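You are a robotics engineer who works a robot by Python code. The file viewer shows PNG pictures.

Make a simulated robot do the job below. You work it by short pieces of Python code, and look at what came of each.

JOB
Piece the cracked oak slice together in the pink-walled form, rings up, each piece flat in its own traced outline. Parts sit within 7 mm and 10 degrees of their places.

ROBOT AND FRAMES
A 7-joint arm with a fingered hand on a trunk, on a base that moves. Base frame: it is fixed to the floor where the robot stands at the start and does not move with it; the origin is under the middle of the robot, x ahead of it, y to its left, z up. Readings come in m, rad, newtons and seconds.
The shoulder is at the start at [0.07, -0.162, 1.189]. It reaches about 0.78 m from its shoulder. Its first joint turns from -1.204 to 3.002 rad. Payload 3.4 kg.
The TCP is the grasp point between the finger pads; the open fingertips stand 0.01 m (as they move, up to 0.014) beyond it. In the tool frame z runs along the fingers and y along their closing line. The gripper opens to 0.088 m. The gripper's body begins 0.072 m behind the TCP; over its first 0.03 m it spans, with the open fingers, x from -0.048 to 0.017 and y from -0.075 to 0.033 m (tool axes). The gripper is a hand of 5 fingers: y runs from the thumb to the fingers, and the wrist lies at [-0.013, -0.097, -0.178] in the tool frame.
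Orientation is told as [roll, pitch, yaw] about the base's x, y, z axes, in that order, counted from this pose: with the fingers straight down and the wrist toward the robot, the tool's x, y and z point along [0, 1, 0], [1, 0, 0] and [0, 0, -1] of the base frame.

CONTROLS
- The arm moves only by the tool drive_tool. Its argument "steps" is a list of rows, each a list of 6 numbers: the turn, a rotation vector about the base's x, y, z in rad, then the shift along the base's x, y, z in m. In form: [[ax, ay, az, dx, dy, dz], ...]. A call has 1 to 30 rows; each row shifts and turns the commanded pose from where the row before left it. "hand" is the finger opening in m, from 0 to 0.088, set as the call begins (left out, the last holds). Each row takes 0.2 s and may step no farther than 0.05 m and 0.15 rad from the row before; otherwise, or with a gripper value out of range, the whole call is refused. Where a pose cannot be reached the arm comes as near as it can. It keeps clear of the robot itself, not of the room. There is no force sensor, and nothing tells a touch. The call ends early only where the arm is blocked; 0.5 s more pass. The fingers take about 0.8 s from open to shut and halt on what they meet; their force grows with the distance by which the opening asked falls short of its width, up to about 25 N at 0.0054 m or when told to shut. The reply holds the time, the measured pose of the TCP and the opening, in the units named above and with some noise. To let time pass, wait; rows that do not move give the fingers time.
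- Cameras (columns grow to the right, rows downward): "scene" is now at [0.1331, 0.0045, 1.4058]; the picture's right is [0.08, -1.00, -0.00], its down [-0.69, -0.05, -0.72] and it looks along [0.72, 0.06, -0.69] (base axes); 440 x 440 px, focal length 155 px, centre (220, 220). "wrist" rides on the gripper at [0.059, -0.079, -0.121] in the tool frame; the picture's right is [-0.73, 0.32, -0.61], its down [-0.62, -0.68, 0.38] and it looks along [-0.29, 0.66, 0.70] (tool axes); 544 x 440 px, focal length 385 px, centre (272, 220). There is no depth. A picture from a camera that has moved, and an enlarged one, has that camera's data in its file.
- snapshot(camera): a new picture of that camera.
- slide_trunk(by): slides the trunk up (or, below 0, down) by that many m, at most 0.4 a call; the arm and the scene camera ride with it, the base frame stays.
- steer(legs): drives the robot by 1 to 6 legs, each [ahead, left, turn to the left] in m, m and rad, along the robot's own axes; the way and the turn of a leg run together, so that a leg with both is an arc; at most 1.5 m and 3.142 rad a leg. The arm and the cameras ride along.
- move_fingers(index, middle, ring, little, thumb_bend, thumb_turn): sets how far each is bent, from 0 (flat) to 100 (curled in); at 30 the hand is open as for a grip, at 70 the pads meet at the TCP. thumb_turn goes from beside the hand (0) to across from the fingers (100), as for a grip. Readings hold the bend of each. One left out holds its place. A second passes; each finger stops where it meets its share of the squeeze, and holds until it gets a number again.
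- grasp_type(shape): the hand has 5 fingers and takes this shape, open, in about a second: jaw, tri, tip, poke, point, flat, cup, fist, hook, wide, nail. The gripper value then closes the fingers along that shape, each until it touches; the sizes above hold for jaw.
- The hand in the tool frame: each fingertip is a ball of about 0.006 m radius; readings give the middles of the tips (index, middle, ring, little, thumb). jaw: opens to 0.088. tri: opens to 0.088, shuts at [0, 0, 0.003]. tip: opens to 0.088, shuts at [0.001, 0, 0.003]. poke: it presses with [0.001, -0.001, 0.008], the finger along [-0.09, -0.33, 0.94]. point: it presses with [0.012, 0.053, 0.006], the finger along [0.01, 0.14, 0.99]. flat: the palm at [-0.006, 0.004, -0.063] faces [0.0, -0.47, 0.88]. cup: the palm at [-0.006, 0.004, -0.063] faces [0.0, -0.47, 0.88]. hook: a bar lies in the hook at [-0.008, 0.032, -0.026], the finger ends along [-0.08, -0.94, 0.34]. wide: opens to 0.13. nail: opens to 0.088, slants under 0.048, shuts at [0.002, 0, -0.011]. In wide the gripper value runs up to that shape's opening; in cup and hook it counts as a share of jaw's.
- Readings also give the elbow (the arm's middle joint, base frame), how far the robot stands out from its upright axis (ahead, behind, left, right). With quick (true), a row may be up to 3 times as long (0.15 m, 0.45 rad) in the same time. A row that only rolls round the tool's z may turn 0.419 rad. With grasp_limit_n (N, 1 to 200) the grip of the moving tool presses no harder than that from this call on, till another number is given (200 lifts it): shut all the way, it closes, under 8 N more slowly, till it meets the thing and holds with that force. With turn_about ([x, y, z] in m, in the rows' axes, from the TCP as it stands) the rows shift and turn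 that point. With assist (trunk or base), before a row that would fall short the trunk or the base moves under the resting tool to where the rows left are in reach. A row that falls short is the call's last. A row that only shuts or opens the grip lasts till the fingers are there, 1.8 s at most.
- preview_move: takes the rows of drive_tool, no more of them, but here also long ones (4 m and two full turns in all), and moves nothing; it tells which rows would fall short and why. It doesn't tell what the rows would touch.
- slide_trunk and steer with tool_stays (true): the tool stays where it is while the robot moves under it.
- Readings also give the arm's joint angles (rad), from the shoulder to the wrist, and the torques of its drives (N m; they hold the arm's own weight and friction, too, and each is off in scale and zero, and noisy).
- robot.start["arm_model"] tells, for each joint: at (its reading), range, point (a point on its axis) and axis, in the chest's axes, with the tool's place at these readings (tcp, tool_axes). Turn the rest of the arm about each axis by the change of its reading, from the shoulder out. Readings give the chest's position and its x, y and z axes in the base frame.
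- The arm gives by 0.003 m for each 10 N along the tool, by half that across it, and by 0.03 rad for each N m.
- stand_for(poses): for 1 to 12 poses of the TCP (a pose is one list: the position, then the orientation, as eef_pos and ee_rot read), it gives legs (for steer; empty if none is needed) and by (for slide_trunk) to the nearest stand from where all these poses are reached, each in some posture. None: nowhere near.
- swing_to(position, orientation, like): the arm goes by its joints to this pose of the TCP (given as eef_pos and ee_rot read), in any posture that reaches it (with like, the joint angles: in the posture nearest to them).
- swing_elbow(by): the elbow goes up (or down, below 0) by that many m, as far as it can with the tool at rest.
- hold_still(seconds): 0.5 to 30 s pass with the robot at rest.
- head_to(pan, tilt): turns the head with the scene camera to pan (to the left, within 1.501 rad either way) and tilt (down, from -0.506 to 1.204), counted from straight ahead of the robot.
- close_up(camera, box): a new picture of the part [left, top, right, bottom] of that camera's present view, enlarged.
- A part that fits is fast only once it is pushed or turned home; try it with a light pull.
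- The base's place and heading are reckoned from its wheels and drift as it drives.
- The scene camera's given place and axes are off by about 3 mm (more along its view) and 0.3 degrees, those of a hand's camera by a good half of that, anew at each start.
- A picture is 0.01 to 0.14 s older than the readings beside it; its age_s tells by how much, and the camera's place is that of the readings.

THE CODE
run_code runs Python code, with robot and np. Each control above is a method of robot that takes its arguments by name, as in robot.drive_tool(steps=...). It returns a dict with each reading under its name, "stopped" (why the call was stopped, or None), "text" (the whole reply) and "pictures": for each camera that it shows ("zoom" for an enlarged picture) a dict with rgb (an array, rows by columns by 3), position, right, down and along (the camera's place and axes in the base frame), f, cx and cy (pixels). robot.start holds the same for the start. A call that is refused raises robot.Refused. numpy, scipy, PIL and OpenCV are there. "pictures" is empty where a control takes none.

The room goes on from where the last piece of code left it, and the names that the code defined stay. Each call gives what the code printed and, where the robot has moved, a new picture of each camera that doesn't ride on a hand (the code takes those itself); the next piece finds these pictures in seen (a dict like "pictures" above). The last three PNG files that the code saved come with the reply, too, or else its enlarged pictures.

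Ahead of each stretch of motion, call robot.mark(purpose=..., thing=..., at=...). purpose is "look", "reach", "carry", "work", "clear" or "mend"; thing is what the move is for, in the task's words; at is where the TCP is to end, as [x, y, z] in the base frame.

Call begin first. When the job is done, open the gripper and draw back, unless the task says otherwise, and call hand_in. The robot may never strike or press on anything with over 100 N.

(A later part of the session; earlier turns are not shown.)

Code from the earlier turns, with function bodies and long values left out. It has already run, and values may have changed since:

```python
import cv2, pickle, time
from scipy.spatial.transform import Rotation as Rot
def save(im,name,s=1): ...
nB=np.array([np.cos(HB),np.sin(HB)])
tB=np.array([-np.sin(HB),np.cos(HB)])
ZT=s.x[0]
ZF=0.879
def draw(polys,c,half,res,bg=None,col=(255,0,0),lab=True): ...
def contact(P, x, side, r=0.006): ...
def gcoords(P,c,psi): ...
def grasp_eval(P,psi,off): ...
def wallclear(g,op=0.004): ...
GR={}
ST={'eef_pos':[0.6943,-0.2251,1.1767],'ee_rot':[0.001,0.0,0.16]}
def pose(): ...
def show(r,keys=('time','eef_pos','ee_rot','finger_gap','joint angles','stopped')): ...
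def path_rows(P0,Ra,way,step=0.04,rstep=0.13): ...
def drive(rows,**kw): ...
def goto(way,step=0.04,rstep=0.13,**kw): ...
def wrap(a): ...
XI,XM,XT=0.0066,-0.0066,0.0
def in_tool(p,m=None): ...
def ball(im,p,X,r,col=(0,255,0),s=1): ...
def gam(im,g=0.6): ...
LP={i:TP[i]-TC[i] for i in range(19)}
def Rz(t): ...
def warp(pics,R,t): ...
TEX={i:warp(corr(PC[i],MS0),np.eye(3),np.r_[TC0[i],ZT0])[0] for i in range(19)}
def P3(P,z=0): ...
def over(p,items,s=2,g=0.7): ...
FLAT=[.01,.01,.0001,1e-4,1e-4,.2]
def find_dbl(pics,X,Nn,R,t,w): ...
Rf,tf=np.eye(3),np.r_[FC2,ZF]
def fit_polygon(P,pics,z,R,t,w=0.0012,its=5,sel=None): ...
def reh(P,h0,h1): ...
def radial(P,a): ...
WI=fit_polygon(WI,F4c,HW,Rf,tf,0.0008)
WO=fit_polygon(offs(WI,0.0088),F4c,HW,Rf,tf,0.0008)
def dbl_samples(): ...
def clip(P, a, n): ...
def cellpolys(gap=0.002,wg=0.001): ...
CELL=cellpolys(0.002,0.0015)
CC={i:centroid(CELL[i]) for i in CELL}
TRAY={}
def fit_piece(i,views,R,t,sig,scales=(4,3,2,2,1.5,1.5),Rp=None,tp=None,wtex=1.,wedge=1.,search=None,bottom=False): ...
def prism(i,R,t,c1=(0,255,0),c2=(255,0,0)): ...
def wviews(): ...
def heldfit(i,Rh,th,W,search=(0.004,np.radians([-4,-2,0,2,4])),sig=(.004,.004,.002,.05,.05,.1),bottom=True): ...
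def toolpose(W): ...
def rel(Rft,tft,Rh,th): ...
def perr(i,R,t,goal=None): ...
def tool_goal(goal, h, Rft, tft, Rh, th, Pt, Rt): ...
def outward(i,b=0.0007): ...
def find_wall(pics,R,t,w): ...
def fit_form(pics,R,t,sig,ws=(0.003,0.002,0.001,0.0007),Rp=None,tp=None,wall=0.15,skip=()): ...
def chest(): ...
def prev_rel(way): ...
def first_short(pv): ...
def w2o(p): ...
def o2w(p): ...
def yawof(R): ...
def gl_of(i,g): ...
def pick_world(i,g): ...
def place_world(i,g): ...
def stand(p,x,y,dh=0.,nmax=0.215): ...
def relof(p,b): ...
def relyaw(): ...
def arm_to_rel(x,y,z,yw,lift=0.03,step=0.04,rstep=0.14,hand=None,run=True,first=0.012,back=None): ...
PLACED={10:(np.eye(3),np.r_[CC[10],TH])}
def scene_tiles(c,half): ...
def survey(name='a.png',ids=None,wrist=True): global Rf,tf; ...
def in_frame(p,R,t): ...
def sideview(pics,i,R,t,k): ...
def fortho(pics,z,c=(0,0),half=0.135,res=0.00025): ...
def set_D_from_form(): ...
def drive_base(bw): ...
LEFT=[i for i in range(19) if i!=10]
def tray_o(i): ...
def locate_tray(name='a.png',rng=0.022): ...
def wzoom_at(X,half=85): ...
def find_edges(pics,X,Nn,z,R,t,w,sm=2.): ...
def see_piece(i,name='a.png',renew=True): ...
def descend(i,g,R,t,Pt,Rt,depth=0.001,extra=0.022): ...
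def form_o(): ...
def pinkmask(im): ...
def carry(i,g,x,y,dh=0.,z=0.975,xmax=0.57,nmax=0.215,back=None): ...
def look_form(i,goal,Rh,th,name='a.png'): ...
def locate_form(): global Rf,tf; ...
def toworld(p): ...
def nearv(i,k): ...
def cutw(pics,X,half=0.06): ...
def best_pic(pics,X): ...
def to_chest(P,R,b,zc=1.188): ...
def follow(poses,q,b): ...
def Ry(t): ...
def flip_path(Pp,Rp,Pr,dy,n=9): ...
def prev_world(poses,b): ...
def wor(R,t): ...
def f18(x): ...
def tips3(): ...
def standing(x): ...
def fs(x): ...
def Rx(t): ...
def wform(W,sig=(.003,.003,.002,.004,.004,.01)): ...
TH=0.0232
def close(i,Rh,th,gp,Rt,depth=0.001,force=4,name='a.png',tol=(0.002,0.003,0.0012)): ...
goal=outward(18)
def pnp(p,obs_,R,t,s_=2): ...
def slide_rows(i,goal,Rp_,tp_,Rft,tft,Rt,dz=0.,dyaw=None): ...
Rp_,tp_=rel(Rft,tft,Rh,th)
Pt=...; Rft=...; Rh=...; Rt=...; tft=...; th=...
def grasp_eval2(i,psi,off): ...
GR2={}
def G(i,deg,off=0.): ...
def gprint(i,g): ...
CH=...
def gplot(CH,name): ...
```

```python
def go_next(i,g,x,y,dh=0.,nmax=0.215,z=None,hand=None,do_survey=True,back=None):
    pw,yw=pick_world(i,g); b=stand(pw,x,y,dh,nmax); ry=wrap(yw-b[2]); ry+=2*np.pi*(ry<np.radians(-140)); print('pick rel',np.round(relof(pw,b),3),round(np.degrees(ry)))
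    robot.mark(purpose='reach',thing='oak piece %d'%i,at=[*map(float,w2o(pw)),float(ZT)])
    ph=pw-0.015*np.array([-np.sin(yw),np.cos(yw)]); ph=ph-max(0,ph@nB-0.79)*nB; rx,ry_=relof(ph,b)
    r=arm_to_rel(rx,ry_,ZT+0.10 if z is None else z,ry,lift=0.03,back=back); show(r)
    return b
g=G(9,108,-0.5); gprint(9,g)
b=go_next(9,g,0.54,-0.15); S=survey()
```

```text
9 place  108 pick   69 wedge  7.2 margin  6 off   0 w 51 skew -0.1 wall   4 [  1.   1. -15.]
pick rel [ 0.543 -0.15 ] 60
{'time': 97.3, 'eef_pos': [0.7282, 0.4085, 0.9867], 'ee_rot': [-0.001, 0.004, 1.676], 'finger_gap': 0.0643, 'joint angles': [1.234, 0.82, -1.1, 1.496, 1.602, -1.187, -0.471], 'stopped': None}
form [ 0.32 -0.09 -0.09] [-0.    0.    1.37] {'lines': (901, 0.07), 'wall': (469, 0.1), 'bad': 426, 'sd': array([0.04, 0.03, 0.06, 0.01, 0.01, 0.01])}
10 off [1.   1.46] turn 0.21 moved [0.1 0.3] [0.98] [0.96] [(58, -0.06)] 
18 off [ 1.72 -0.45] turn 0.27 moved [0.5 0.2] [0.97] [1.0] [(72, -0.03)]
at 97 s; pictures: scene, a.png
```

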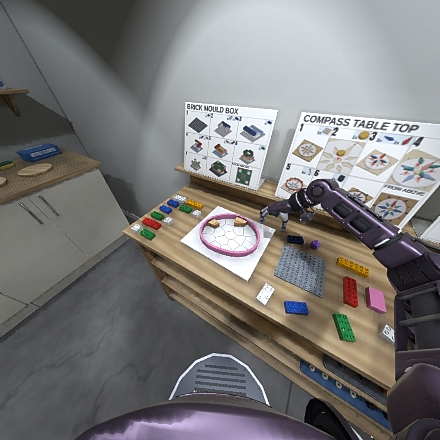

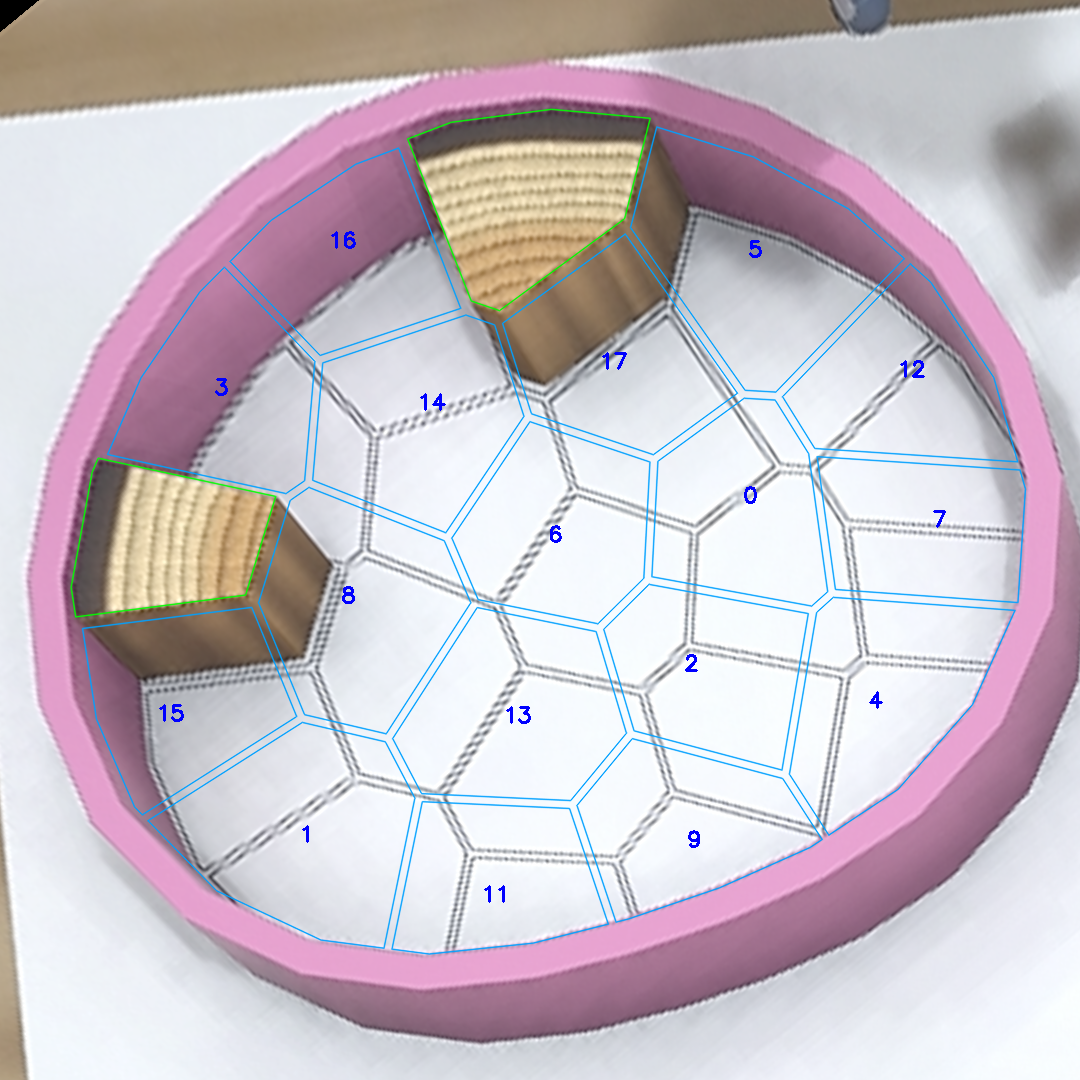

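```python
def tipgaps(i,Rh,th):
    out=[]
    for X_ in tips3():
        q=Rh.T@(np.array(X_)-th); out.append((round(-cv2.pointPolygonTest((LP[i]*1000).astype(np.float32),(float(q[0]*1000),float(q[1]*1000)),True),1),round(-q[2]*1e3,1)))
    return out
def heldfit(i,Rh,th,W,search=(0.004,np.radians([-4,-2,0,2,4])),sig=(.004,.004,.002,.05,.05,.1),bottom=True):
    v=[[in_tool(W[0]),in_tool(W[-1])]]
    R,t,info=fit_piece(i,v,Rh,th,sig,search=search,bottom=bottom)
    if not info['ncc'] or info['ncc'][0]<0.7:
        print('weak fit',info['ncc'],'wider search'); best=(info['ncc'][0] if info['ncc'] else 0,R,t,info)
        for tx,ty in((0,0),(7,0),(-7,0),(0,7),(0,-7)):
            R2,t2,i2=fit_piece(i,v,Rot.from_rotvec(np.radians([tx,ty,0])).as_matrix()@Rh,th,(.006,.006,.003,.1,.1,.15),search=(0.008,np.radians([-9,-6,-3,0,3,6,9])),bottom=bottom)
            if i2['ncc'] and i2['ncc'][0]>best[0]: best=(i2['ncc'][0],R2,t2,i2)
        _,R,t,info=best
    tilt=np.degrees([np.arctan2(R[0,2],-R[2,2]),np.arctan2(R[1,2],-R[2,2])])
    print('held',i,'t',np.round(t*1e3,2),'tilt',np.round(tilt,2),'turn',round(np.degrees(np.arctan2(R[1,0],R[0,0])),2),info['ncc'],info['vis'],'sd',info['sd'][:3].max(),'tips',tipgaps(i,R,t))
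    if not info['ncc'] or info['ncc'][0]<0.7: 
        save(over(v[0][1],prism(i,R,t)),'lost.png'); raise RuntimeError('lost the piece')
    return R,t
def close(i,Rh,th,gp,Rt,depth=0.001,force=6,name='a.png',tol=(0.002,0.003,0.0012)):
    e=gp-[0,-0.0008,-depth]; e=e*(np.abs(e)>np.array(tol))
    if e.any():
        drive([[0,0,0,*map(float,Rt@e)]]); th=th-e; print('corrected',np.round(e*1e3,1))
    r=drive([[0]*6],hand=0.0,grasp_limit_n=force)
    for k in range(3):
        print(r['time'],r['finger_gap'],tips3())
        W=wzoom_at(np.array(r['eef_pos']),105); Rh,th=heldfit(i,Rh,th,W,search=(0.005,np.radians([-6,-3,0,3,6])))
        if max(d for d,_ in tipgaps(i,Rh,th))<6.1: break
        r=drive([[0]*6])
    else: print('NOT ALL TIPS TOUCH')
    save(over(in_tool(W[-1]),prism(i,Rh,th)),name); return Rh,th
def survey(name='a.png',ids=None,S=None):
    global Rf,tf
    if S is None: S=scene_tiles(tf[:2],0.145)
    R,t,info=fit_form(S,Rf,tf,[.005,.005,1e-4,1e-4,1e-4,.02],wall=0.3); Rf,tf=Rz(yawof(R)),np.r_[t[:2],ZF]
    R,t,info=fit_form(S,R,t,[.005,.005,.001,.003,.003,.02],ws=(0.001,0.0007),wall=0.3); print('form',info['lines'],info['wall'])
    Sf=[in_frame(p,R,t) for p in S]; out=[]
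    for i in (PLACED if ids is None else ids):
        Rp,tp=PLACED[i]; Rp=Rz(yawof(Rp)); tp=np.r_[tp[:2],TH]
        Rn,tn,info=fit_piece(i,[Sf],Rp,tp,[.005,.005,1e-5,1e-4,1e-4,.1],search=(0.004,np.radians([-3,0,3])))
        ok=bool(info['ncc']) and info['ncc'][0]>0.7 and info['vis'][0]>0.5
        print('%2d off %5.1f %5.1f turn %5.1f  moved %4.1f %4.1f'%(i,*((tn[:2]-CC[i])*1e3),np.degrees(yawof(Rn)),*((tn-tp)[:2]*1e3)),info['ncc'],info['vis'],'' if ok else 'NOT SEEN')
        if ok: PLACED[i]=(Rz(yawof(Rn)),np.r_[tn[:2],TH])
    bg=fortho(Sf,TH)
    bg=draw({j:CELL[j] for j in CELL if j not in PLACED},[0,0],0.135,0.00025,bg,(0,160,255),True)
    bg=draw({j:ppoly(j) for j in PLACED},[0,0],0.135,0.00025,bg,(0,255,0),False); save(bg,name)
    return Sf
def ppoly(j): return (P3(LP[j])@PLACED[j][0].T+PLACED[j][1])[:,:2]
set_D_from_form(); drive_base(b); S=locate_tray(); R,t,Pt,Rt=see_piece(9)
Rh,th,gp,Rt=descend(9,g,R,t,Pt,Rt,depth=0.003,extra=0.016); Rh,th=close(9,Rh,th,gp,Rt,depth=0.003,name='b.png',tol=(0.002,0.003,0.002))
```

```text
leg [-0.093 -0.413 -0.453] landed off [-0.004  0.003  0.001] None t 100.2
tray: seen [0, 1, 4, 5, 6, 7, 8, 9, 11, 12, 13, 14, 15, 16, 17] resid [0.  0.1 0.1 0.  0.  0.1 0.  0.  0.  0.  0.  0.1 0.1 0.  0. ] drift change [-1.8 -3.1] -0.06
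base n,v [ 0.214 -0.239] heading 0.1
9 [ 0.58  0.52 -0.03] [ -0.    -0.   -37.15] {'ncc': [0.93], 'vis': [0.9], 'edge': [(88, -0.04)], 'sd': array([0.02, 0.05, 0.09, 0.01, 0.01, 0.07])}
{'time': 101.7, 'eef_pos': [0.8219, -0.2532, 0.8851], 'ee_rot': [-0.003, -0.003, 1.238], 'finger_gap': 0.0683, 'joint angles': [1.021, 0.819, -1.127, 1.497, 1.52, -0.991, -0.55], 'stopped': None}
grip point in tool [-0.    1.1  -3.04] {'ncc': [0.9], 'vis': [0.8], 'edge': [(65, -0.03), (27, 0.07)], 'sd': array([0.04, 0.12, 0.15, 0.13, 0.13, 0.1 ])}
103.1 0.0497 [[0.0073, 0.031, 0.0026], [-0.0076, 0.03, 0.0026], [0.0, -0.0313, 0.0028]]
held 9 t [ 0.8   1.53 -2.95] tilt [-0.31  0.48] turn -160.83 [0.9] [0.8] sd 0.16 tips [(5.4, np.float64(5.3)), (4.6, np.float64(5.3)), (5.1, np.float64(6.0))]
at 103 s; pictures: scene, a.png, b.png
```

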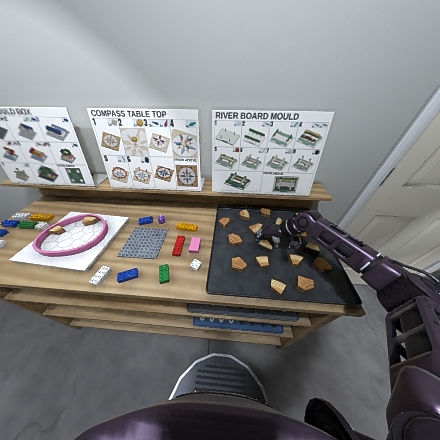

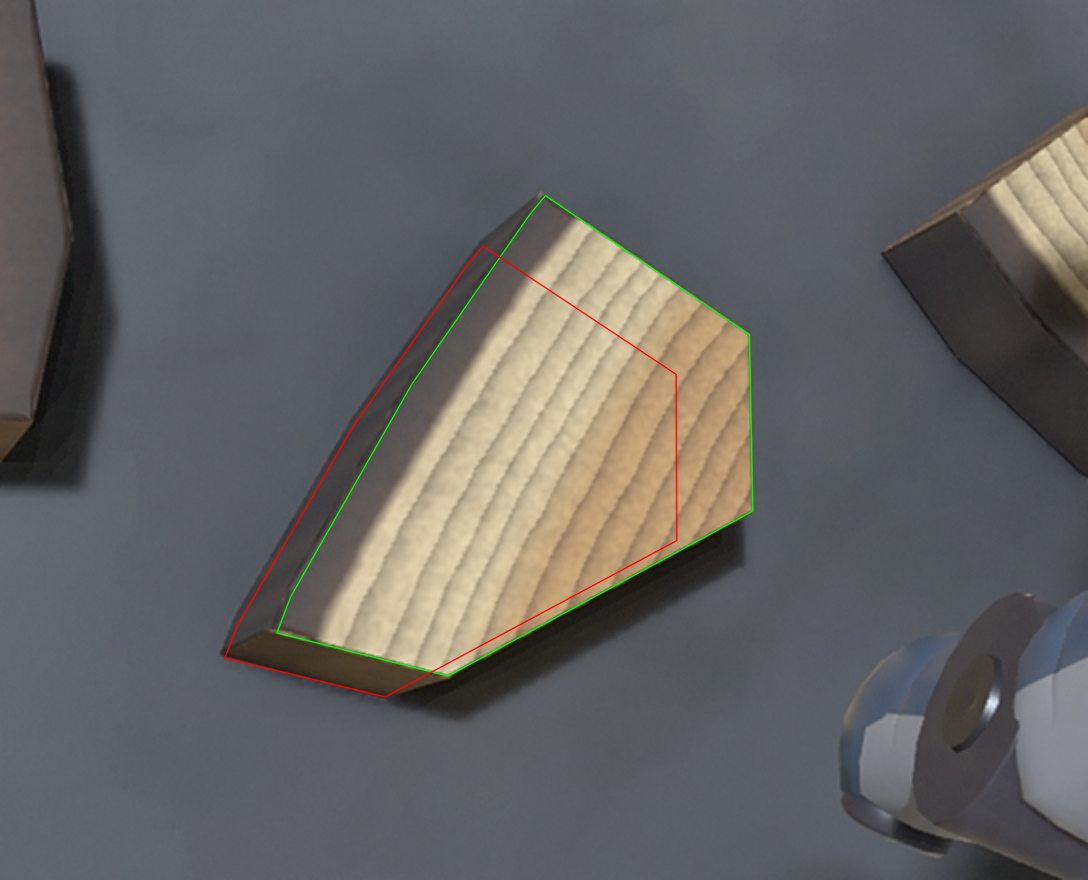

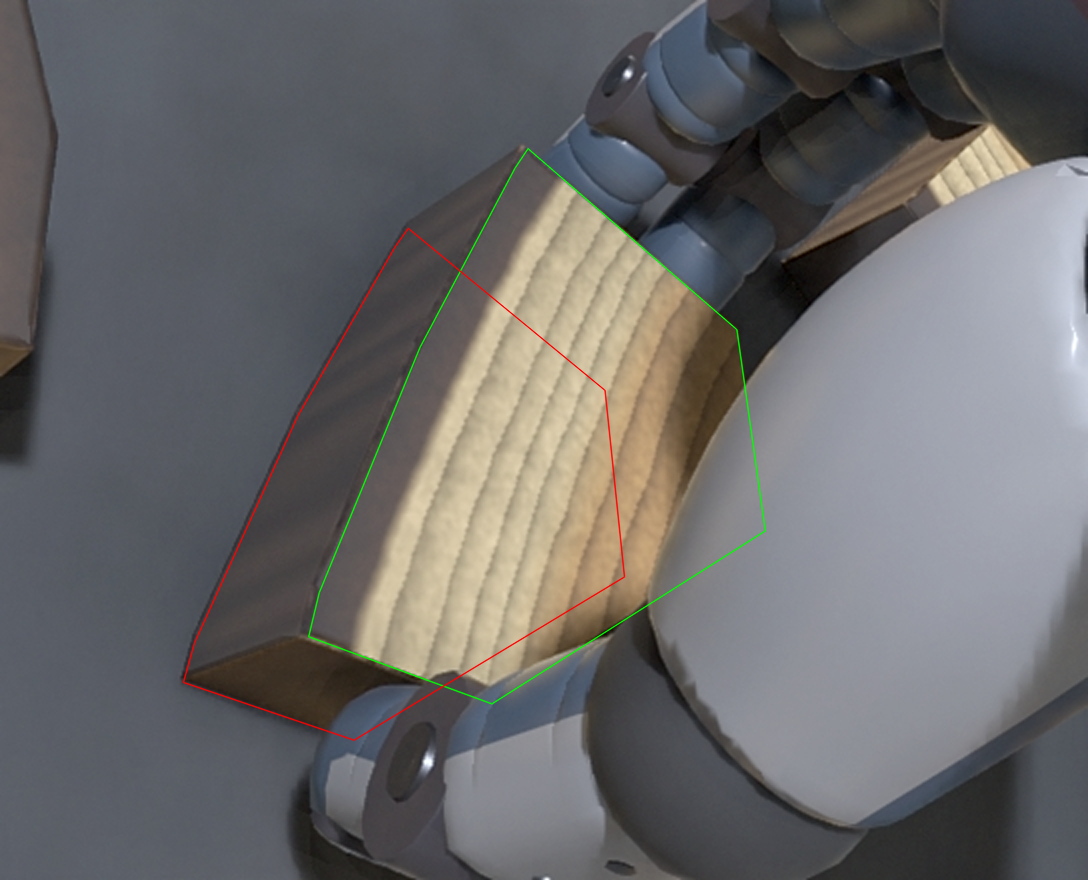

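```python
def check_hold(i,Rh,th):
    W=wzoom_at(np.array(ST['eef_pos']),105); R,t=heldfit(i,Rh,th,W)
    d=np.linalg.norm(t-th); a=np.degrees(np.linalg.norm(Rot.from_matrix(R@Rh.T).as_rotvec())); print('  shifted %.1f mm %.1f deg'%(d*1e3,a),ST['finger_gap'],tips3())
    return R,t,d,a
b=carry(9,g,0.47,-0.05,z=0.965); Rh,th,d,a=check_hold(9,Rh,th)
if d<0.002 and a<3:
    drive_base(b); S=locate_form(); Rh,th,d,a=check_hold(9,Rh,th); goal=outward(9)
    W,Rh,th,Rft,tft,Pt,Rt=look_form(9,goal,Rh,th)
```

```text
place rel [ 0.47 -0.05] 99
{'time': 105.2, 'eef_pos': [0.733, -0.1681, 0.967], 'ee_rot': [0.004, 0.001, 1.913], 'finger_gap': 0.0476, 'joint angles': [1.332, 0.698, -1.349, 1.651, 1.873, -1.213, -0.867], 'stopped': None}
held 9 t [ 0.99  1.54 -3.13] tilt [-0.3   0.45] turn -160.41 [0.88] [0.81] sd 0.16 tips [(4.0, np.float64(5.3)), (3.4, np.float64(5.7)), (5.5, np.float64(6.1))]
  shifted 0.3 mm 0.4 deg 0.0476 [[0.0072, 0.0297, 0.0024], [-0.0071, 0.0288, 0.0028], [0.0, -0.0316, 0.0027]]
leg [-0.013  0.689 -0.002] landed off [-0.     0.     0.009] None t 109.4
form: shift [-0.3  2.5  0. ] 0.29 {'lines': (679, 0.05), 'wall': (546, 0.09), 'bad': 143}
base n,v [0.201 0.45 ] heading 0.2
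held 9 t [ 0.8   2.   -2.49] tilt [-1.37  0.59] turn -160.13 [0.9] [0.79] sd 0.19 tips [(3.5, np.float64(4.8)), (4.1, np.float64(6.1)), (6.0, np.float64(5.5))]
  shifted 0.8 mm 1.1 deg 0.0474 [[0.0072, 0.0297, 0.0024], [-0.0076, 0.0299, 0.0041], [0.0, -0.0316, 0.0027]]
held 9 t [ 0.8   2.01 -2.51] tilt [-1.38  0.61] turn -160.12 [0.9] [0.79] sd 0.18 tips [(3.5, np.float64(4.8)), (4.1, np.float64(6.1)), (6.0, np.float64(5.5))]
form [0.02 0.26 0.16] [-0.01 -0.02  0.05] {'lines': (277, 0.05), 'wall': (134, 0.11), 'bad': 95, 'sd': array([0.05, 0.06, 0.11, 0.05, 0.03, 0.02])}
piece 9 bottom off (mm) [ 0.55 -3.78] height 66.51 tilt [-1.21  1.4 ] turn -1.72
at 109 s; pictures: scene, a.png
```

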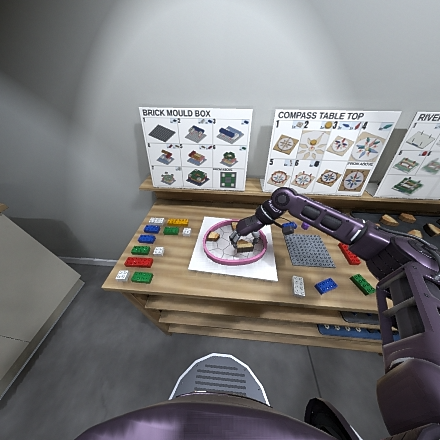

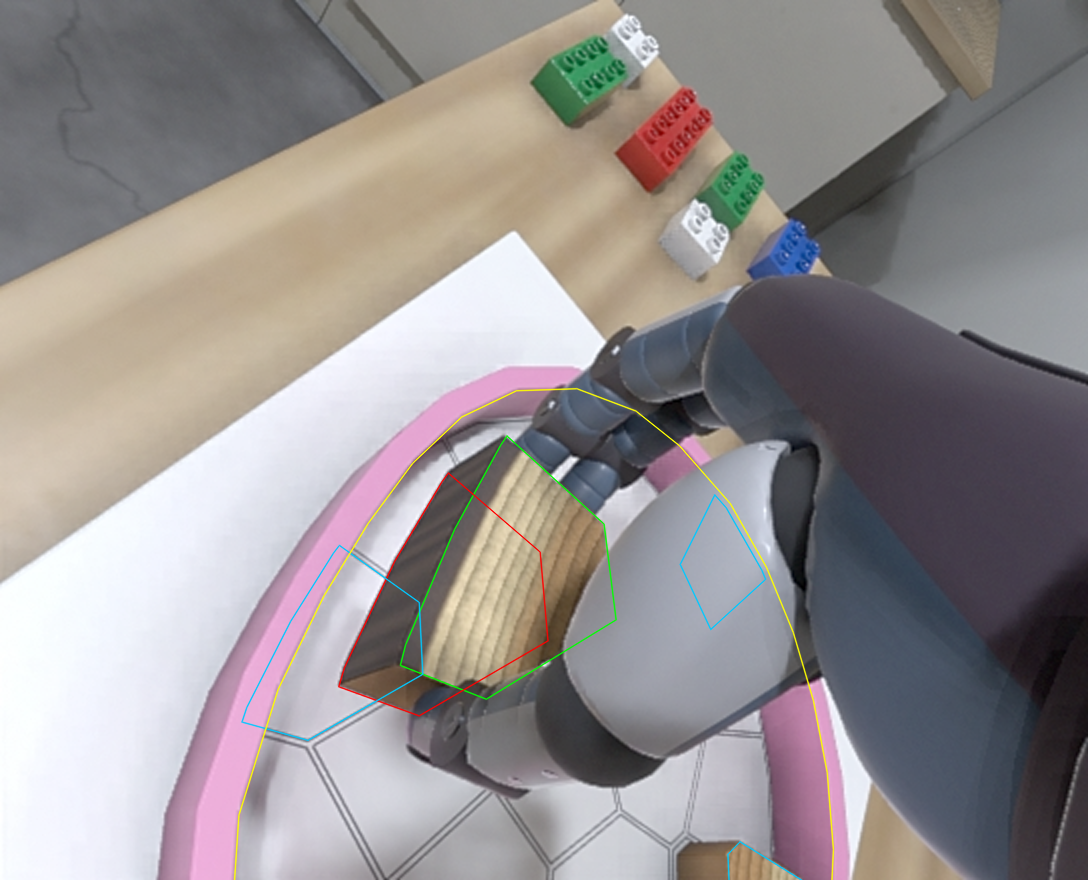

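```python
def inward(i,d): 
    g0=outward(i,0.001); v=g0[:2]-CC[i]; return -v/np.linalg.norm(v)*d
def lower_rows(Pt,Rt,P1,R1,above=0.03):
    way=[]
    if Pt[2]-P1[2]>above+0.008: way.append((P1+[0,0,above],R1))
    else: way.append((np.r_[P1[:2],Pt[2]-0.002],R1))
    rows=path_rows(Pt,Rt,way,step=0.025); rem=way[-1][0][2]-P1[2]
    return rows+[[0,0,0,0,0,float(-rem*f)] for f in(0.5,0.33,0.17)]
g1=goal.copy(); g1[:2]+=inward(9,0.003)
P1,R1=tool_goal(g1,0.0015,Rft,tft,Rh,th,Pt,Rt); r=drive(lower_rows(Pt,Rt,P1,R1,0.035)); show(r)
W,Rh,th,Rft,tft,Pt,Rt=look_form(9,goal,Rh,th)
```

```text
{'time': 110.6, 'eef_pos': [0.5925, 0.5136, 0.9012], 'ee_rot': [-0.023, -0.013, 1.947], 'finger_gap': 0.0474, 'joint angles': [1.196, 0.668, -1.365, 1.587, 1.801, -1.122, -0.998], 'stopped': None}
held 9 t [ 0.7   2.11 -2.35] tilt [-1.05  0.58] turn -160.17 [0.91] [0.78] sd 0.27 tips [(3.4, np.float64(4.6)), (4.0, np.float64(6.0)), (6.0, np.float64(5.4))]
form [-0.19 -0.43  0.43] [-0.03  0.03  0.01] {'lines': (212, 0.06), 'wall': (91, 0.08), 'bad': 91, 'sd': array([0.05, 0.06, 0.07, 0.04, 0.03, 0.03])}
piece 9 bottom off (mm) [2.7  1.14] height 0.63 tilt [ 0.19 -0.2 ] turn 0.13
at 111 s; pictures: scene, a.png
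```

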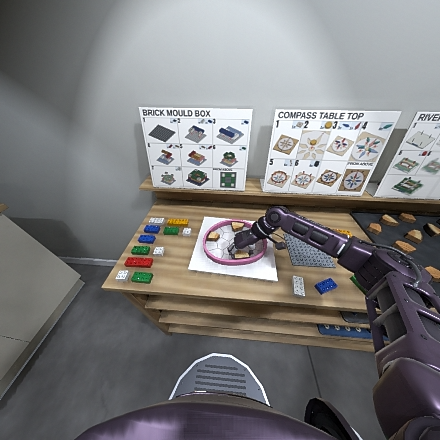

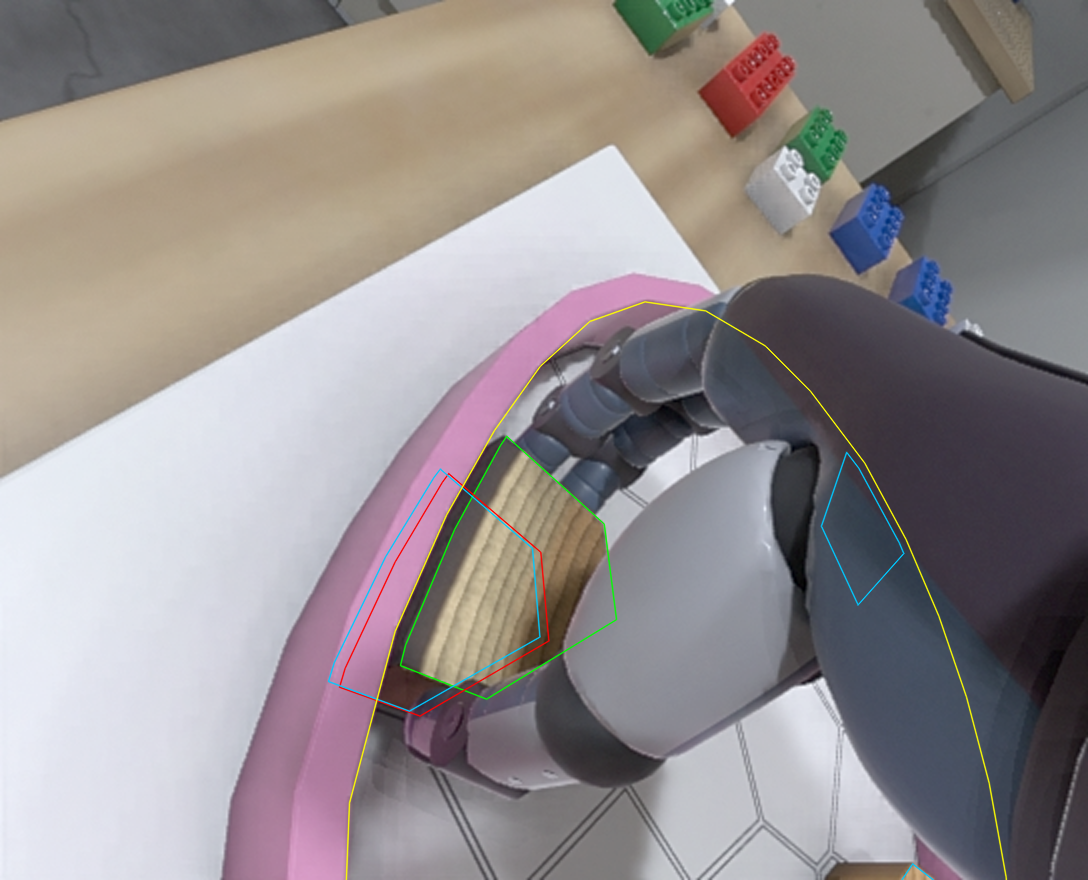

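```python
def open_width(clear=0.003):
    a,b_,c=tips3(); return float(min(0.088,2*max(max(a[1],b_[1])-0.006,-c[1]-0.0076)+2*(0.002+clear)))
Rp_,tp_=rel(Rft,tft,Rh,th); row=slide_rows(9,goal,Rp_,tp_,Rft,tft,Rt,dz=-0.0006); print(row)
r=drive([row]); W,Rh,th,Rft,tft,Pt,Rt=look_form(9,goal,Rh,th); Rp_,tp_=rel(Rft,tft,Rh,th)
if np.linalg.norm(tp_[:2]-goal[:2])<0.001 and abs(yawof(Rp_))<np.radians(1.2):
    robot.mark(purpose='clear',thing='oak piece 9',at=[*map(float,Pt+[0,0,0.05])])
    r=drive([[0]*6,[0]*6],hand=open_width(0.002)); print(tips3())
    W,Rh,th,Rft,tft,Pt,Rt=look_form(9,goal,Rh,th,'a.png'); Rp_,tp_=rel(Rft,tft,Rh,th); PLACED[9]=(Rz(yawof(Rp_)),np.r_[tp_[:2],TH])
# options for piece 7
for deg in(176,-4):
    g7=G(7,deg,0); pw,yw=pick_world(7,g7); qw,yq=place_world(7,g7)
    for dh in(0,20,35):
        b1=stand(pw,0.65,-0.2,np.radians(dh)); b2=stand(qw,0.55,-0.15,np.radians(dh))
        def test(p,y,b):
            a=wrap(y-b[2]); a+=2*np.pi*(a<np.radians(-140)); x_,y_=relof(p,b); sg=np.sign(a); y0=relyaw()
            k=first_short(prev_rel([(x_,y_,0.89,y0)]+[(x_,y_,0.89,s_) for s_ in np.linspace(y0,a,6)[1:]]+[(x_,y_,0.89,a+sg*np.radians(5*j)) for j in range(1,7)]))
            return np.round([x_,y_],2).tolist(),round(np.degrees(a)),('>30' if k is None else (k-8)*5)
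        print(deg,dh,test(pw,yw,b1),test(qw,yq,b2))
```

```text
[0, 0, -0.0023456307814736237, -0.0026705588853629717, -0.0012186813671893556, -0.0006]
held 9 t [ 0.77  2.02 -2.49] tilt [-1.1   0.67] turn -160.13 [0.91] [0.78] sd 0.29 tips [(3.5, np.float64(4.7)), (4.1, np.float64(6.1)), (6.0, np.float64(5.6))]
form [-0.43 -0.   -0.21] [-0.03 -0.04  0.01] {'lines': (205, 0.06), 'wall': (63, 0.08), 'bad': 103, 'sd': array([0.06, 0.07, 0.08, 0.04, 0.03, 0.03])}
piece 9 bottom off (mm) [0.62 0.46] height 1.25 tilt [ 0.05 -0.27] turn 0.1
[[0.0065, 0.0336, 0.0036], [-0.0074, 0.0341, 0.0028], [-0.0001, -0.0348, 0.0029]]
held 9 t [ 1.19  1.79 -1.27] tilt [-1.45  1.1 ] turn -159.61 [0.91] [0.81] sd 0.2 tips [(7.7, np.float64(4.4)), (8.6, np.float64(3.2)), (9.0, np.float64(4.8))]
form [-0.38  0.   -0.27] [-0.02 -0.06  0.02] {'lines': (217, 0.06), 'wall': (61, 0.09), 'bad': 92, 'sd': array([0.05, 0.06, 0.07, 0.03, 0.03, 0.03])}
piece 9 bottom off (mm) [ 0.15 -0.13] height 0.22 tilt [-0.49 -0.04] turn -0.43
176 0 ([0.65, -0.2], -76, -30) ([0.55, -0.15], 167, -20)
176 20 ([0.65, -0.2], -96, -30) ([0.55, -0.15], 147, -15)
176 35 ([0.65, -0.2], -111, -30) ([0.55, -0.15], 132, -10)
-4 0 ([0.65, -0.2], 104, -30) ([0.55, -0.15], -13, '>30')
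-4 20 ([0.65, -0.2], 84, -30) ([0.55, -0.15], -33, '>30')
-4 35 ([0.65, -0.2], 69, -30) ([0.55, -0.15], -48, '>30')
at 112 s; pictures: scene, a.png
```

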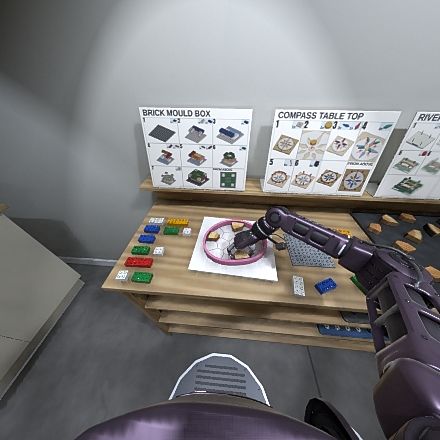

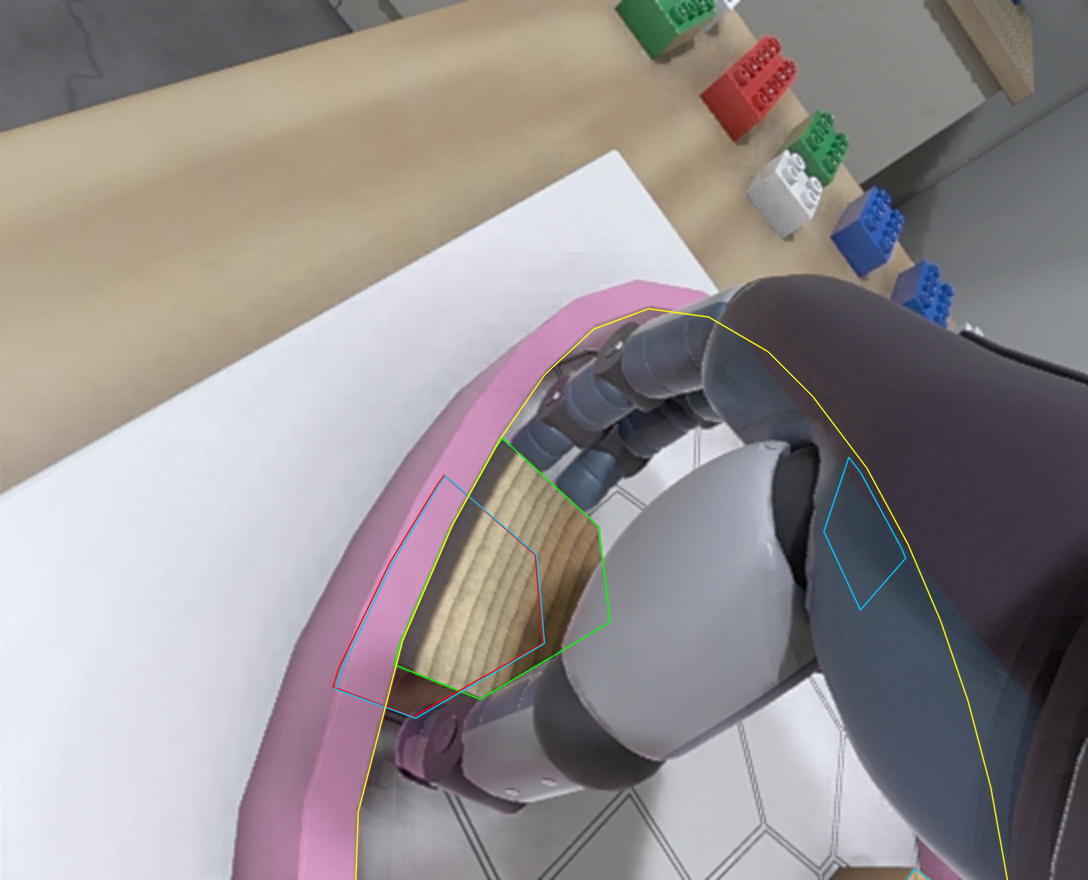

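```python
def see_piece(i,name='a.png',renew=True):
    R,t=tray_o(i); W=wzoom_at(t,90); Pt,Rt=toolpose(W); v=[in_tool(p) for p in W]; v=[in_frame(p,Rt.T,-Rt.T@Pt) for p in v]
    R,t,info=fit_piece(i,[v],R,t,FLAT,search=(0.006,np.radians([-2,0,2]))); print('seen',i,np.round((t-tray_o(i)[1])*1e3,1),info['ncc'],info['vis'])
    assert info['ncc'] and info['ncc'][0]>0.6
    if renew and info['vis'][0]>0.86:
        R2,t2,inf2=fit_piece(i,[v],R,t,[.001,.001,.0007,2e-3,2e-3,.02],wtex=0.3,scales=(2,2,1.5,1.5,1.5),bottom=True); print('  edges',np.round((t2-t)*1e3,2),inf2['edge'])
        TEX[i]=warp(v,R2,t2)[0]; print('  texture renewed')
    save(over(v[1],prism(i,R,t)),name); return R,t,Pt,Rt
def reach_test(p,y,b,z=0.89):
    a=wrap(y-b[2]); a+=2*np.pi*(a<np.radians(-140)); x_,y_=relof(p,b); sg=np.sign(a); y0=relyaw()
    k=first_short(prev_rel([(0.48,-0.1,0.97,y0),(0.48,-0.1,0.97,0.3*a)]+[(x_,y_,z,0.3*a)]+[(x_,y_,z,s_) for s_ in np.linspace(0.3*a,a,4)[1:]]+[(x_,y_,z,a+sg*np.radians(5*j)) for j in range(1,7)]))
    return np.round([x_,y_],2).tolist(),round(np.degrees(a)),('>30' if k is None else (k-8)*5)
g=G(7,-4,0); gprint(7,g); pw,yw=pick_world(7,g)
for dh,x,y in((25,0.56,-0.28),(30,0.55,-0.32),(35,0.53,-0.36)):
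    b=stand(pw,x,y,np.radians(dh)); print(dh,b[:2]@nB,b[:2]@tB,reach_test(pw,yw,b))
b=go_next(7,g,0.55,-0.32,np.radians(30)); S=survey()
```

```text
7 place   -4 pick  113 wedge  0.2 margin 12 off   0 w 32 skew -0.1 wall   5 [0. 0. 0.]
25 0.215 -0.6142615226196243 ([0.56, -0.28], 79, 15)
30 0.20611416021974865 -0.6292333472040743 ([0.55, -0.32], 74, 20)
35 0.2017900317416477 -0.6404622517371119 ([0.53, -0.36], 69, 20)
pick rel [ 0.55 -0.32] 74
{'time': 115.0, 'eef_pos': [0.6744, 0.2851, 0.9843], 'ee_rot': [-0.003, 0.002, 1.482], 'finger_gap': 0.0569, 'joint angles': [1.323, 1.094, -1.269, 1.368, 2.004, -1.304, -1.094], 'stopped': None}
form (944, 0.05) (636, 0.1)
10 off   1.0   1.3 turn   0.2  moved -0.0 -0.2 [0.99] [0.95] 
18 off   1.8  -0.6 turn   0.3  moved  0.1 -0.2 [0.95] [1.0] 
 9 off  -0.2  -0.4 turn  -0.3  moved  0.3 -0.2 [0.97] [0.9]
at 115 s; pictures: scene, a.png
```

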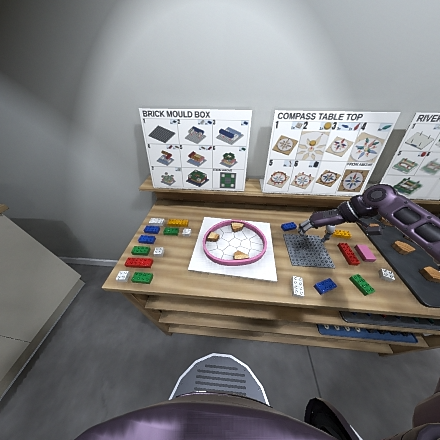

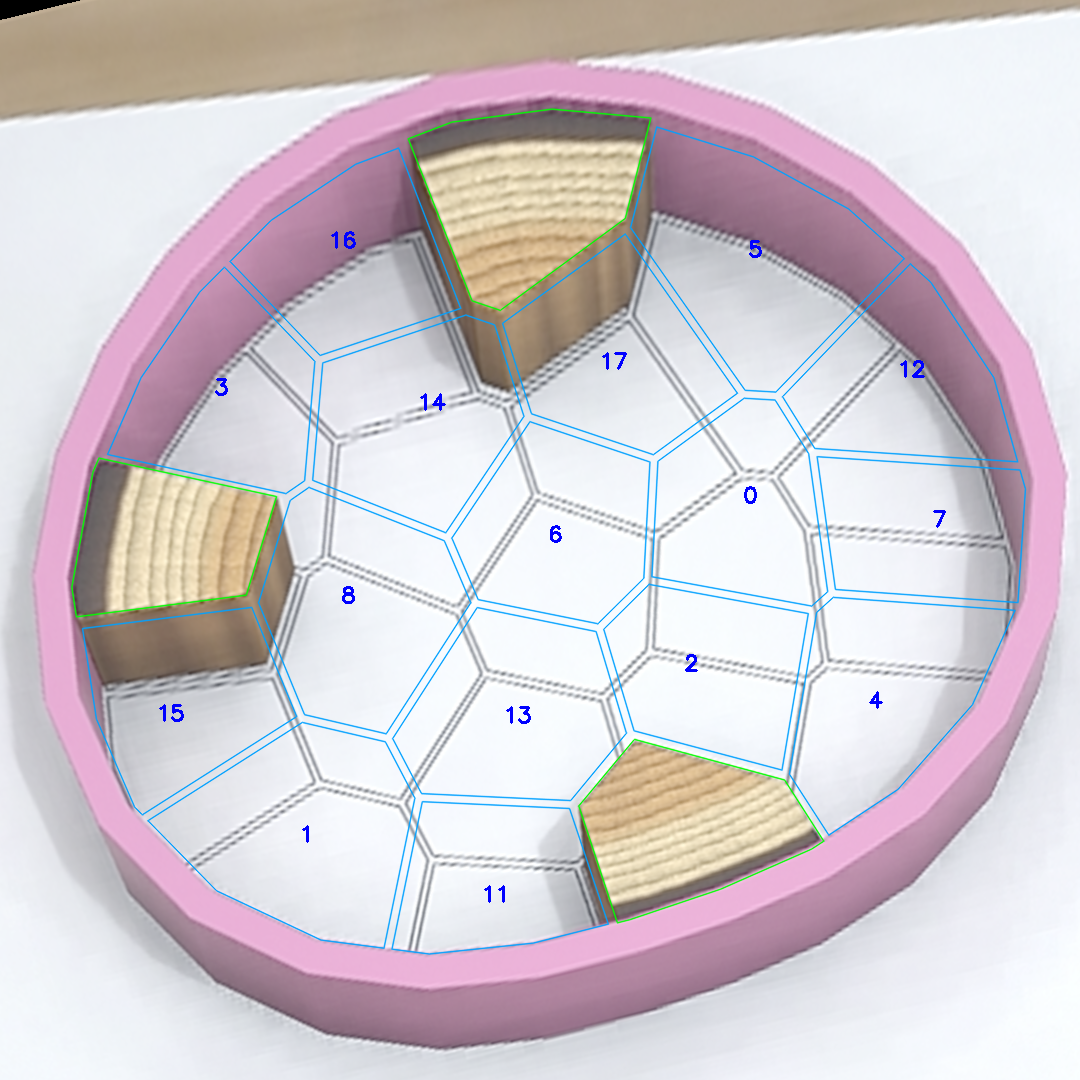

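```python
set_D_from_form(); drive_base(b); S=locate_tray(); R,t,Pt,Rt=see_piece(7)
Rh,th,gp,Rt=descend(7,g,R,t,Pt,Rt,depth=0.003,extra=0.016); Rh,th=close(7,Rh,th,gp,Rt,depth=0.003,name='b.png',tol=(0.003,0.003,0.002))
```

```text
leg [-0.279 -1.055  0.52 ] landed off [0.019 0.018 0.062] None t 121.1
tray: seen [0, 1, 2, 3, 4, 5, 6, 7, 8, 11, 12, 13, 14, 15, 16, 17] resid [0.  0.1 0.2 0.  0.  0.1 0.1 0.  0.  0.1 0.1 0.1 0.1 0.1 0.  0. ] drift change [-8.5  8.3] 0.87
base n,v [ 0.229 -0.615] heading 32.7
seen 7 [0.4 0.2 0. ] [0.91] [0.5]
{'time': 122.7, 'eef_pos': [0.9524, -0.4552, 0.8833], 'ee_rot': [0.002, -0.001, 2.022], 'finger_gap': 0.0493, 'joint angles': [1.103, 1.047, -1.243, 1.094, 2.051, -1.218, -1.395], 'stopped': None}
grip point in tool [ 0.75 -2.6  -3.86] {'ncc': [0.8], 'vis': [0.84], 'edge': [(64, -0.03), (36, 0.05)], 'sd': array([0.08, 0.06, 0.13, 0.11, 0.12, 0.12])}
124.0 0.0282 [[0.0067, 0.0182, 0.0029], [-0.0075, 0.0187, 0.003], [0.0004, -0.0244, 0.003]]
held 7 t [ 0.67 -1.84 -4.25] tilt [-0.1   0.14] turn 85.54 [0.79] [0.8] sd 0.14 tips [(4.0, np.float64(7.1)), (4.3, np.float64(7.2)), (5.7, np.float64(7.3))]
at 124 s; pictures: scene, a.png, b.png
```

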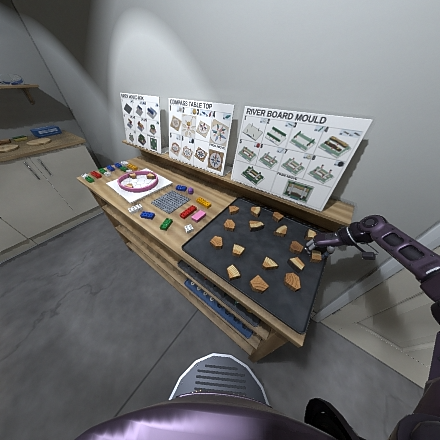

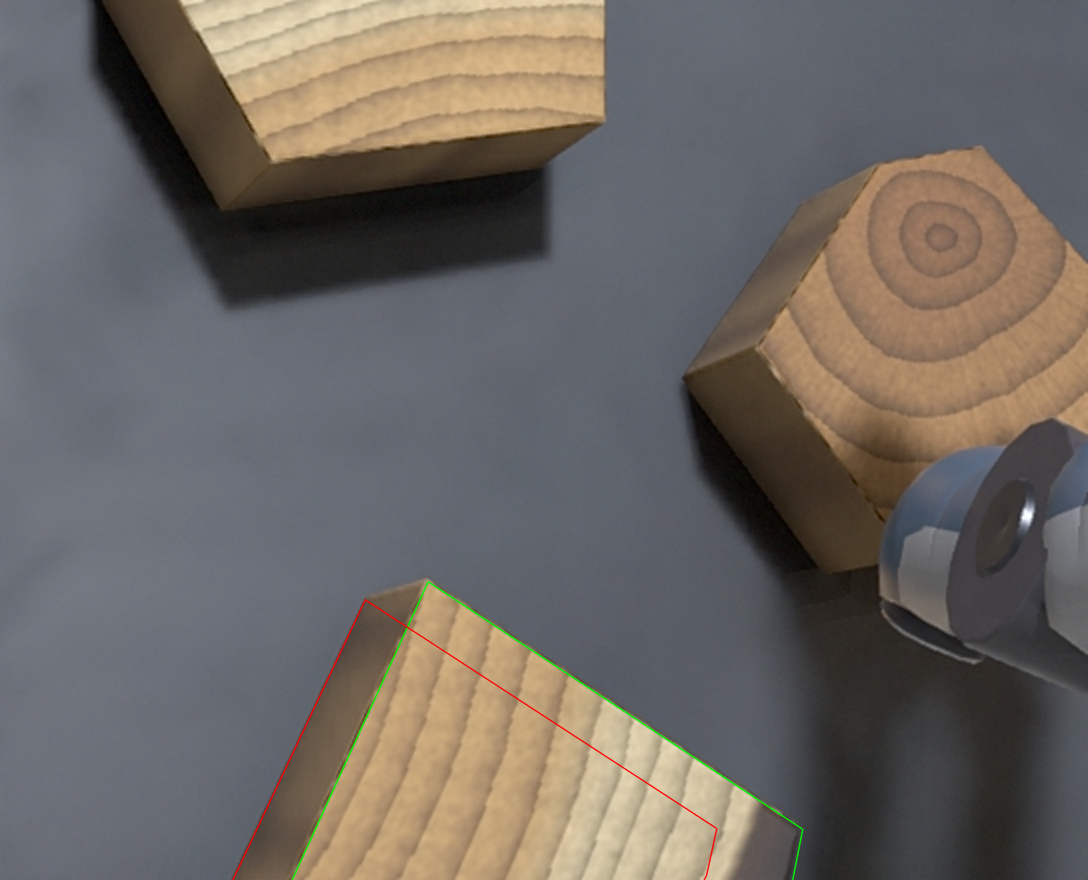

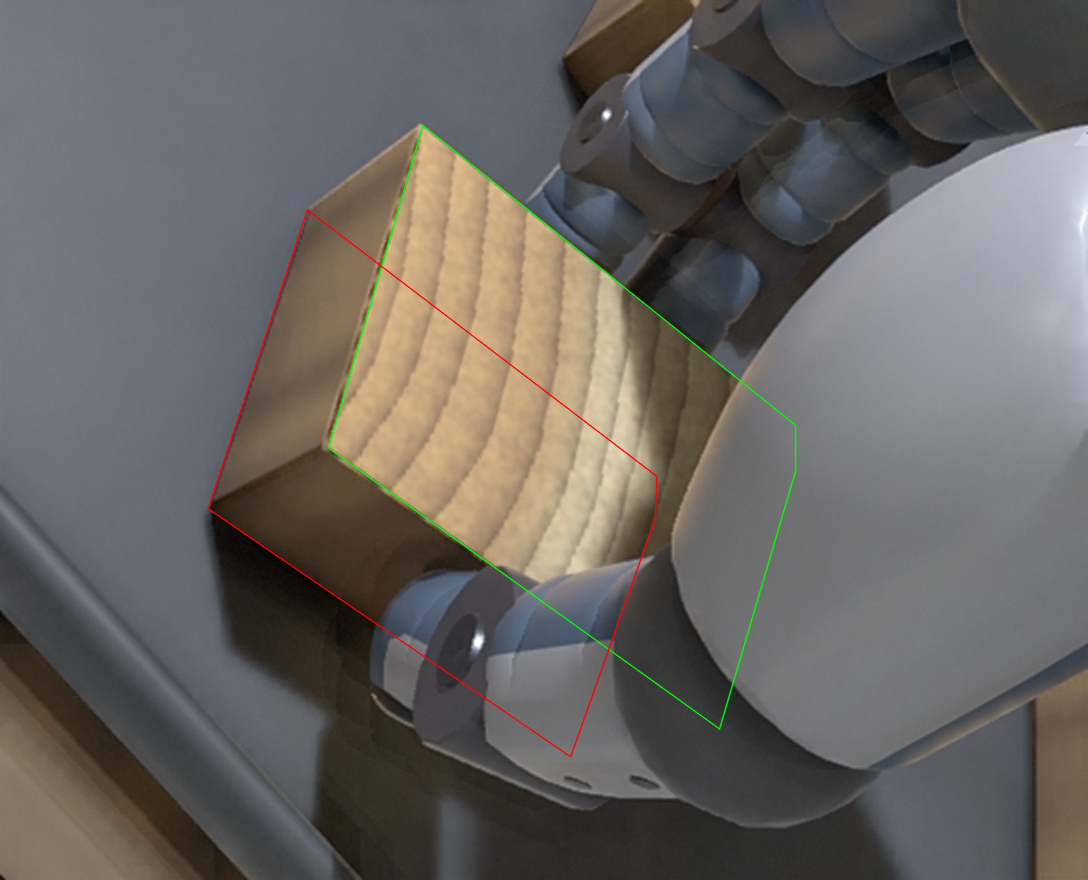

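```python
def go_next(i,g,x,y,dh=0.,nmax=0.215,z=None,back=None,run=True):
    pw,yw=pick_world(i,g); b=stand(pw,x,y,dh,nmax); ry=wrap(yw-b[2]); ry+=2*np.pi*(ry<np.radians(-140)); print('pick rel',np.round(relof(pw,b),3),round(np.degrees(ry)))
    robot.mark(purpose='reach',thing='oak piece %d'%i,at=[*map(float,w2o(pw)),float(ZT)])
    ph=pw-0.015*np.array([-np.sin(yw),np.cos(yw)])-0.02*np.array([np.cos(yw),np.sin(yw)]); ph=ph-max(0,ph@nB-0.80)*nB; rx,ry_=relof(ph,b)
    r=arm_to_rel(rx,ry_,ZT+0.10 if z is None else z,ry,lift=0.03,back=back); show(r)
    return b
def bring(i,g,x,y,dh=0.,nmax=0.215,back=None):
    global Rh,th,W,Rft,tft,Pt,Rt,S
    b=carry(i,g,x,y,dh,z=0.965,nmax=nmax,back=back); Rh,th,d,a=check_hold(i,Rh,th)
    assert d<0.0025 and a<3.5,'creeping'
    drive_base(b); S=locate_form(); Rh,th,d,a=check_hold(i,Rh,th)
bring(7,g,0.52,-0.05); goal=outward(7,0.0006)
W,Rh,th,Rft,tft,Pt,Rt=look_form(7,goal,Rh,th)
g1=goal.copy(); g1[:2]+=inward(7,0.003)
P1,R1=tool_goal(g1,0.0015,Rft,tft,Rh,th,Pt,Rt); r=drive(lower_rows(Pt,Rt,P1,R1,0.035)); show(r)
W,Rh,th,Rft,tft,Pt,Rt=look_form(7,goal,Rh,th)
```

```text
place rel [ 0.52 -0.05] -13
{'time': 127.4, 'eef_pos': [0.7549, -0.2365, 0.967], 'ee_rot': [-0.001, 0.004, 0.54], 'finger_gap': 0.0276, 'joint angles': [1.712, 0.49, -1.874, 1.918, 0.956, -1.403, 1.784], 'stopped': None}
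held 7 t [ 1.11 -1.64  0.67] tilt [0.12 2.1 ] turn 85.31 [0.79] [0.84] sd 0.19 tips [(3.1, np.float64(2.6)), (4.1, np.float64(1.6)), (5.1, np.float64(2.3))]
  shifted 4.9 mm 2.0 deg 0.0276 [[0.008, 0.0174, 0.004], [-0.0075, 0.0187, 0.003], [0.0006, -0.0236, 0.0022]]
Traceback (most recent call last):
  File "code84", line 13, in <module>
    bring(7,g,0.52,-0.05); goal=outward(7,0.0006)
    ~~~~~^^^^^^^^^^^^^^^^
  File "code84", line 11, in bring
    assert d<0.0025 and a<3.5,'creeping'
           ^^^^^^^^^^^^^^^^^^
AssertionError: creeping
at 127 s; pictures: scene, 591_zoom.png
```

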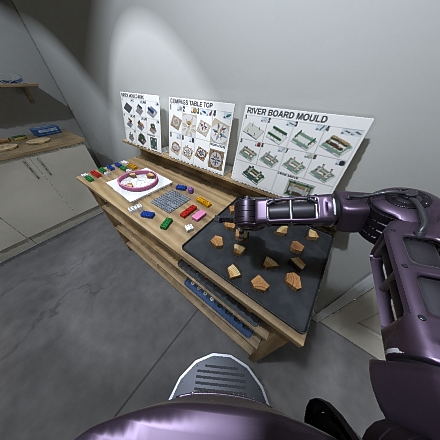

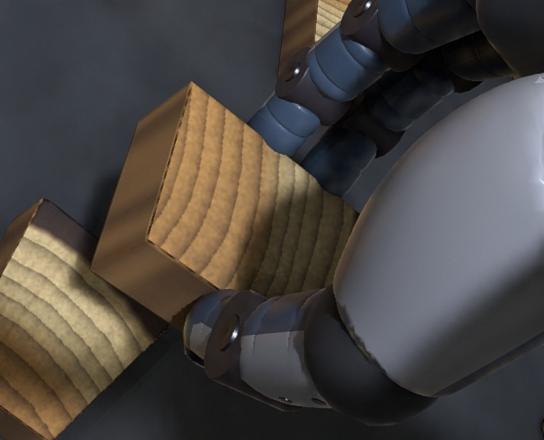

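```python
P,R=pose(); spot=w2o([0.812,-0.272]); print([(j,round(float(np.linalg.norm(w2o(TRAY[j][1])-spot)),3)) for j in LEFT if np.linalg.norm(w2o(TRAY[j][1])-spot)<0.11])
robot.mark(purpose='mend',thing='oak piece 7',at=[*map(float,spot),float(ZT)])
r=goto([(np.r_[spot,0.935],R),(np.r_[spot,0.905],R),(np.r_[spot,0.895],R)],step=0.03); show(r)
Rh,th,d,a=check_hold(7,Rh,th)
W=wzoom_at(np.array(ST['eef_pos']),105); im=over(in_tool(W[-1]),prism(7,Rh,th))
for X_ in tips3(): ball(im,in_tool(W[-1]),np.array(X_),0.006,(255,255,0),2)
save(im,'a.png')
Sp=scene_tiles(spot,0.03); save(gam(Sp[0]['rgb']),'b.png',2)
```

```text
[(5, 0.095), (15, 0.08)]
{'time': 128.8, 'eef_pos': [0.8248, -0.2454, 0.8924], 'ee_rot': [0.0, 0.003, 0.544], 'finger_gap': 0.0276, 'joint angles': [1.62, 0.532, -2.054, 1.703, 0.829, -1.108, 1.731], 'stopped': None}
held 7 t [ 0.88 -1.1   1.74] tilt [0.07 1.63] turn 85.29 [0.78] [0.85] sd 0.16 tips [(2.5, np.float64(1.7)), (3.6, np.float64(0.7)), (5.7, np.float64(1.1))]
  shifted 1.2 mm 0.5 deg 0.0276 [[0.008, 0.0174, 0.004], [-0.0075, 0.0187, 0.003], [0.0006, -0.0236, 0.0022]]
at 129 s; pictures: scene, a.png, b.png
```

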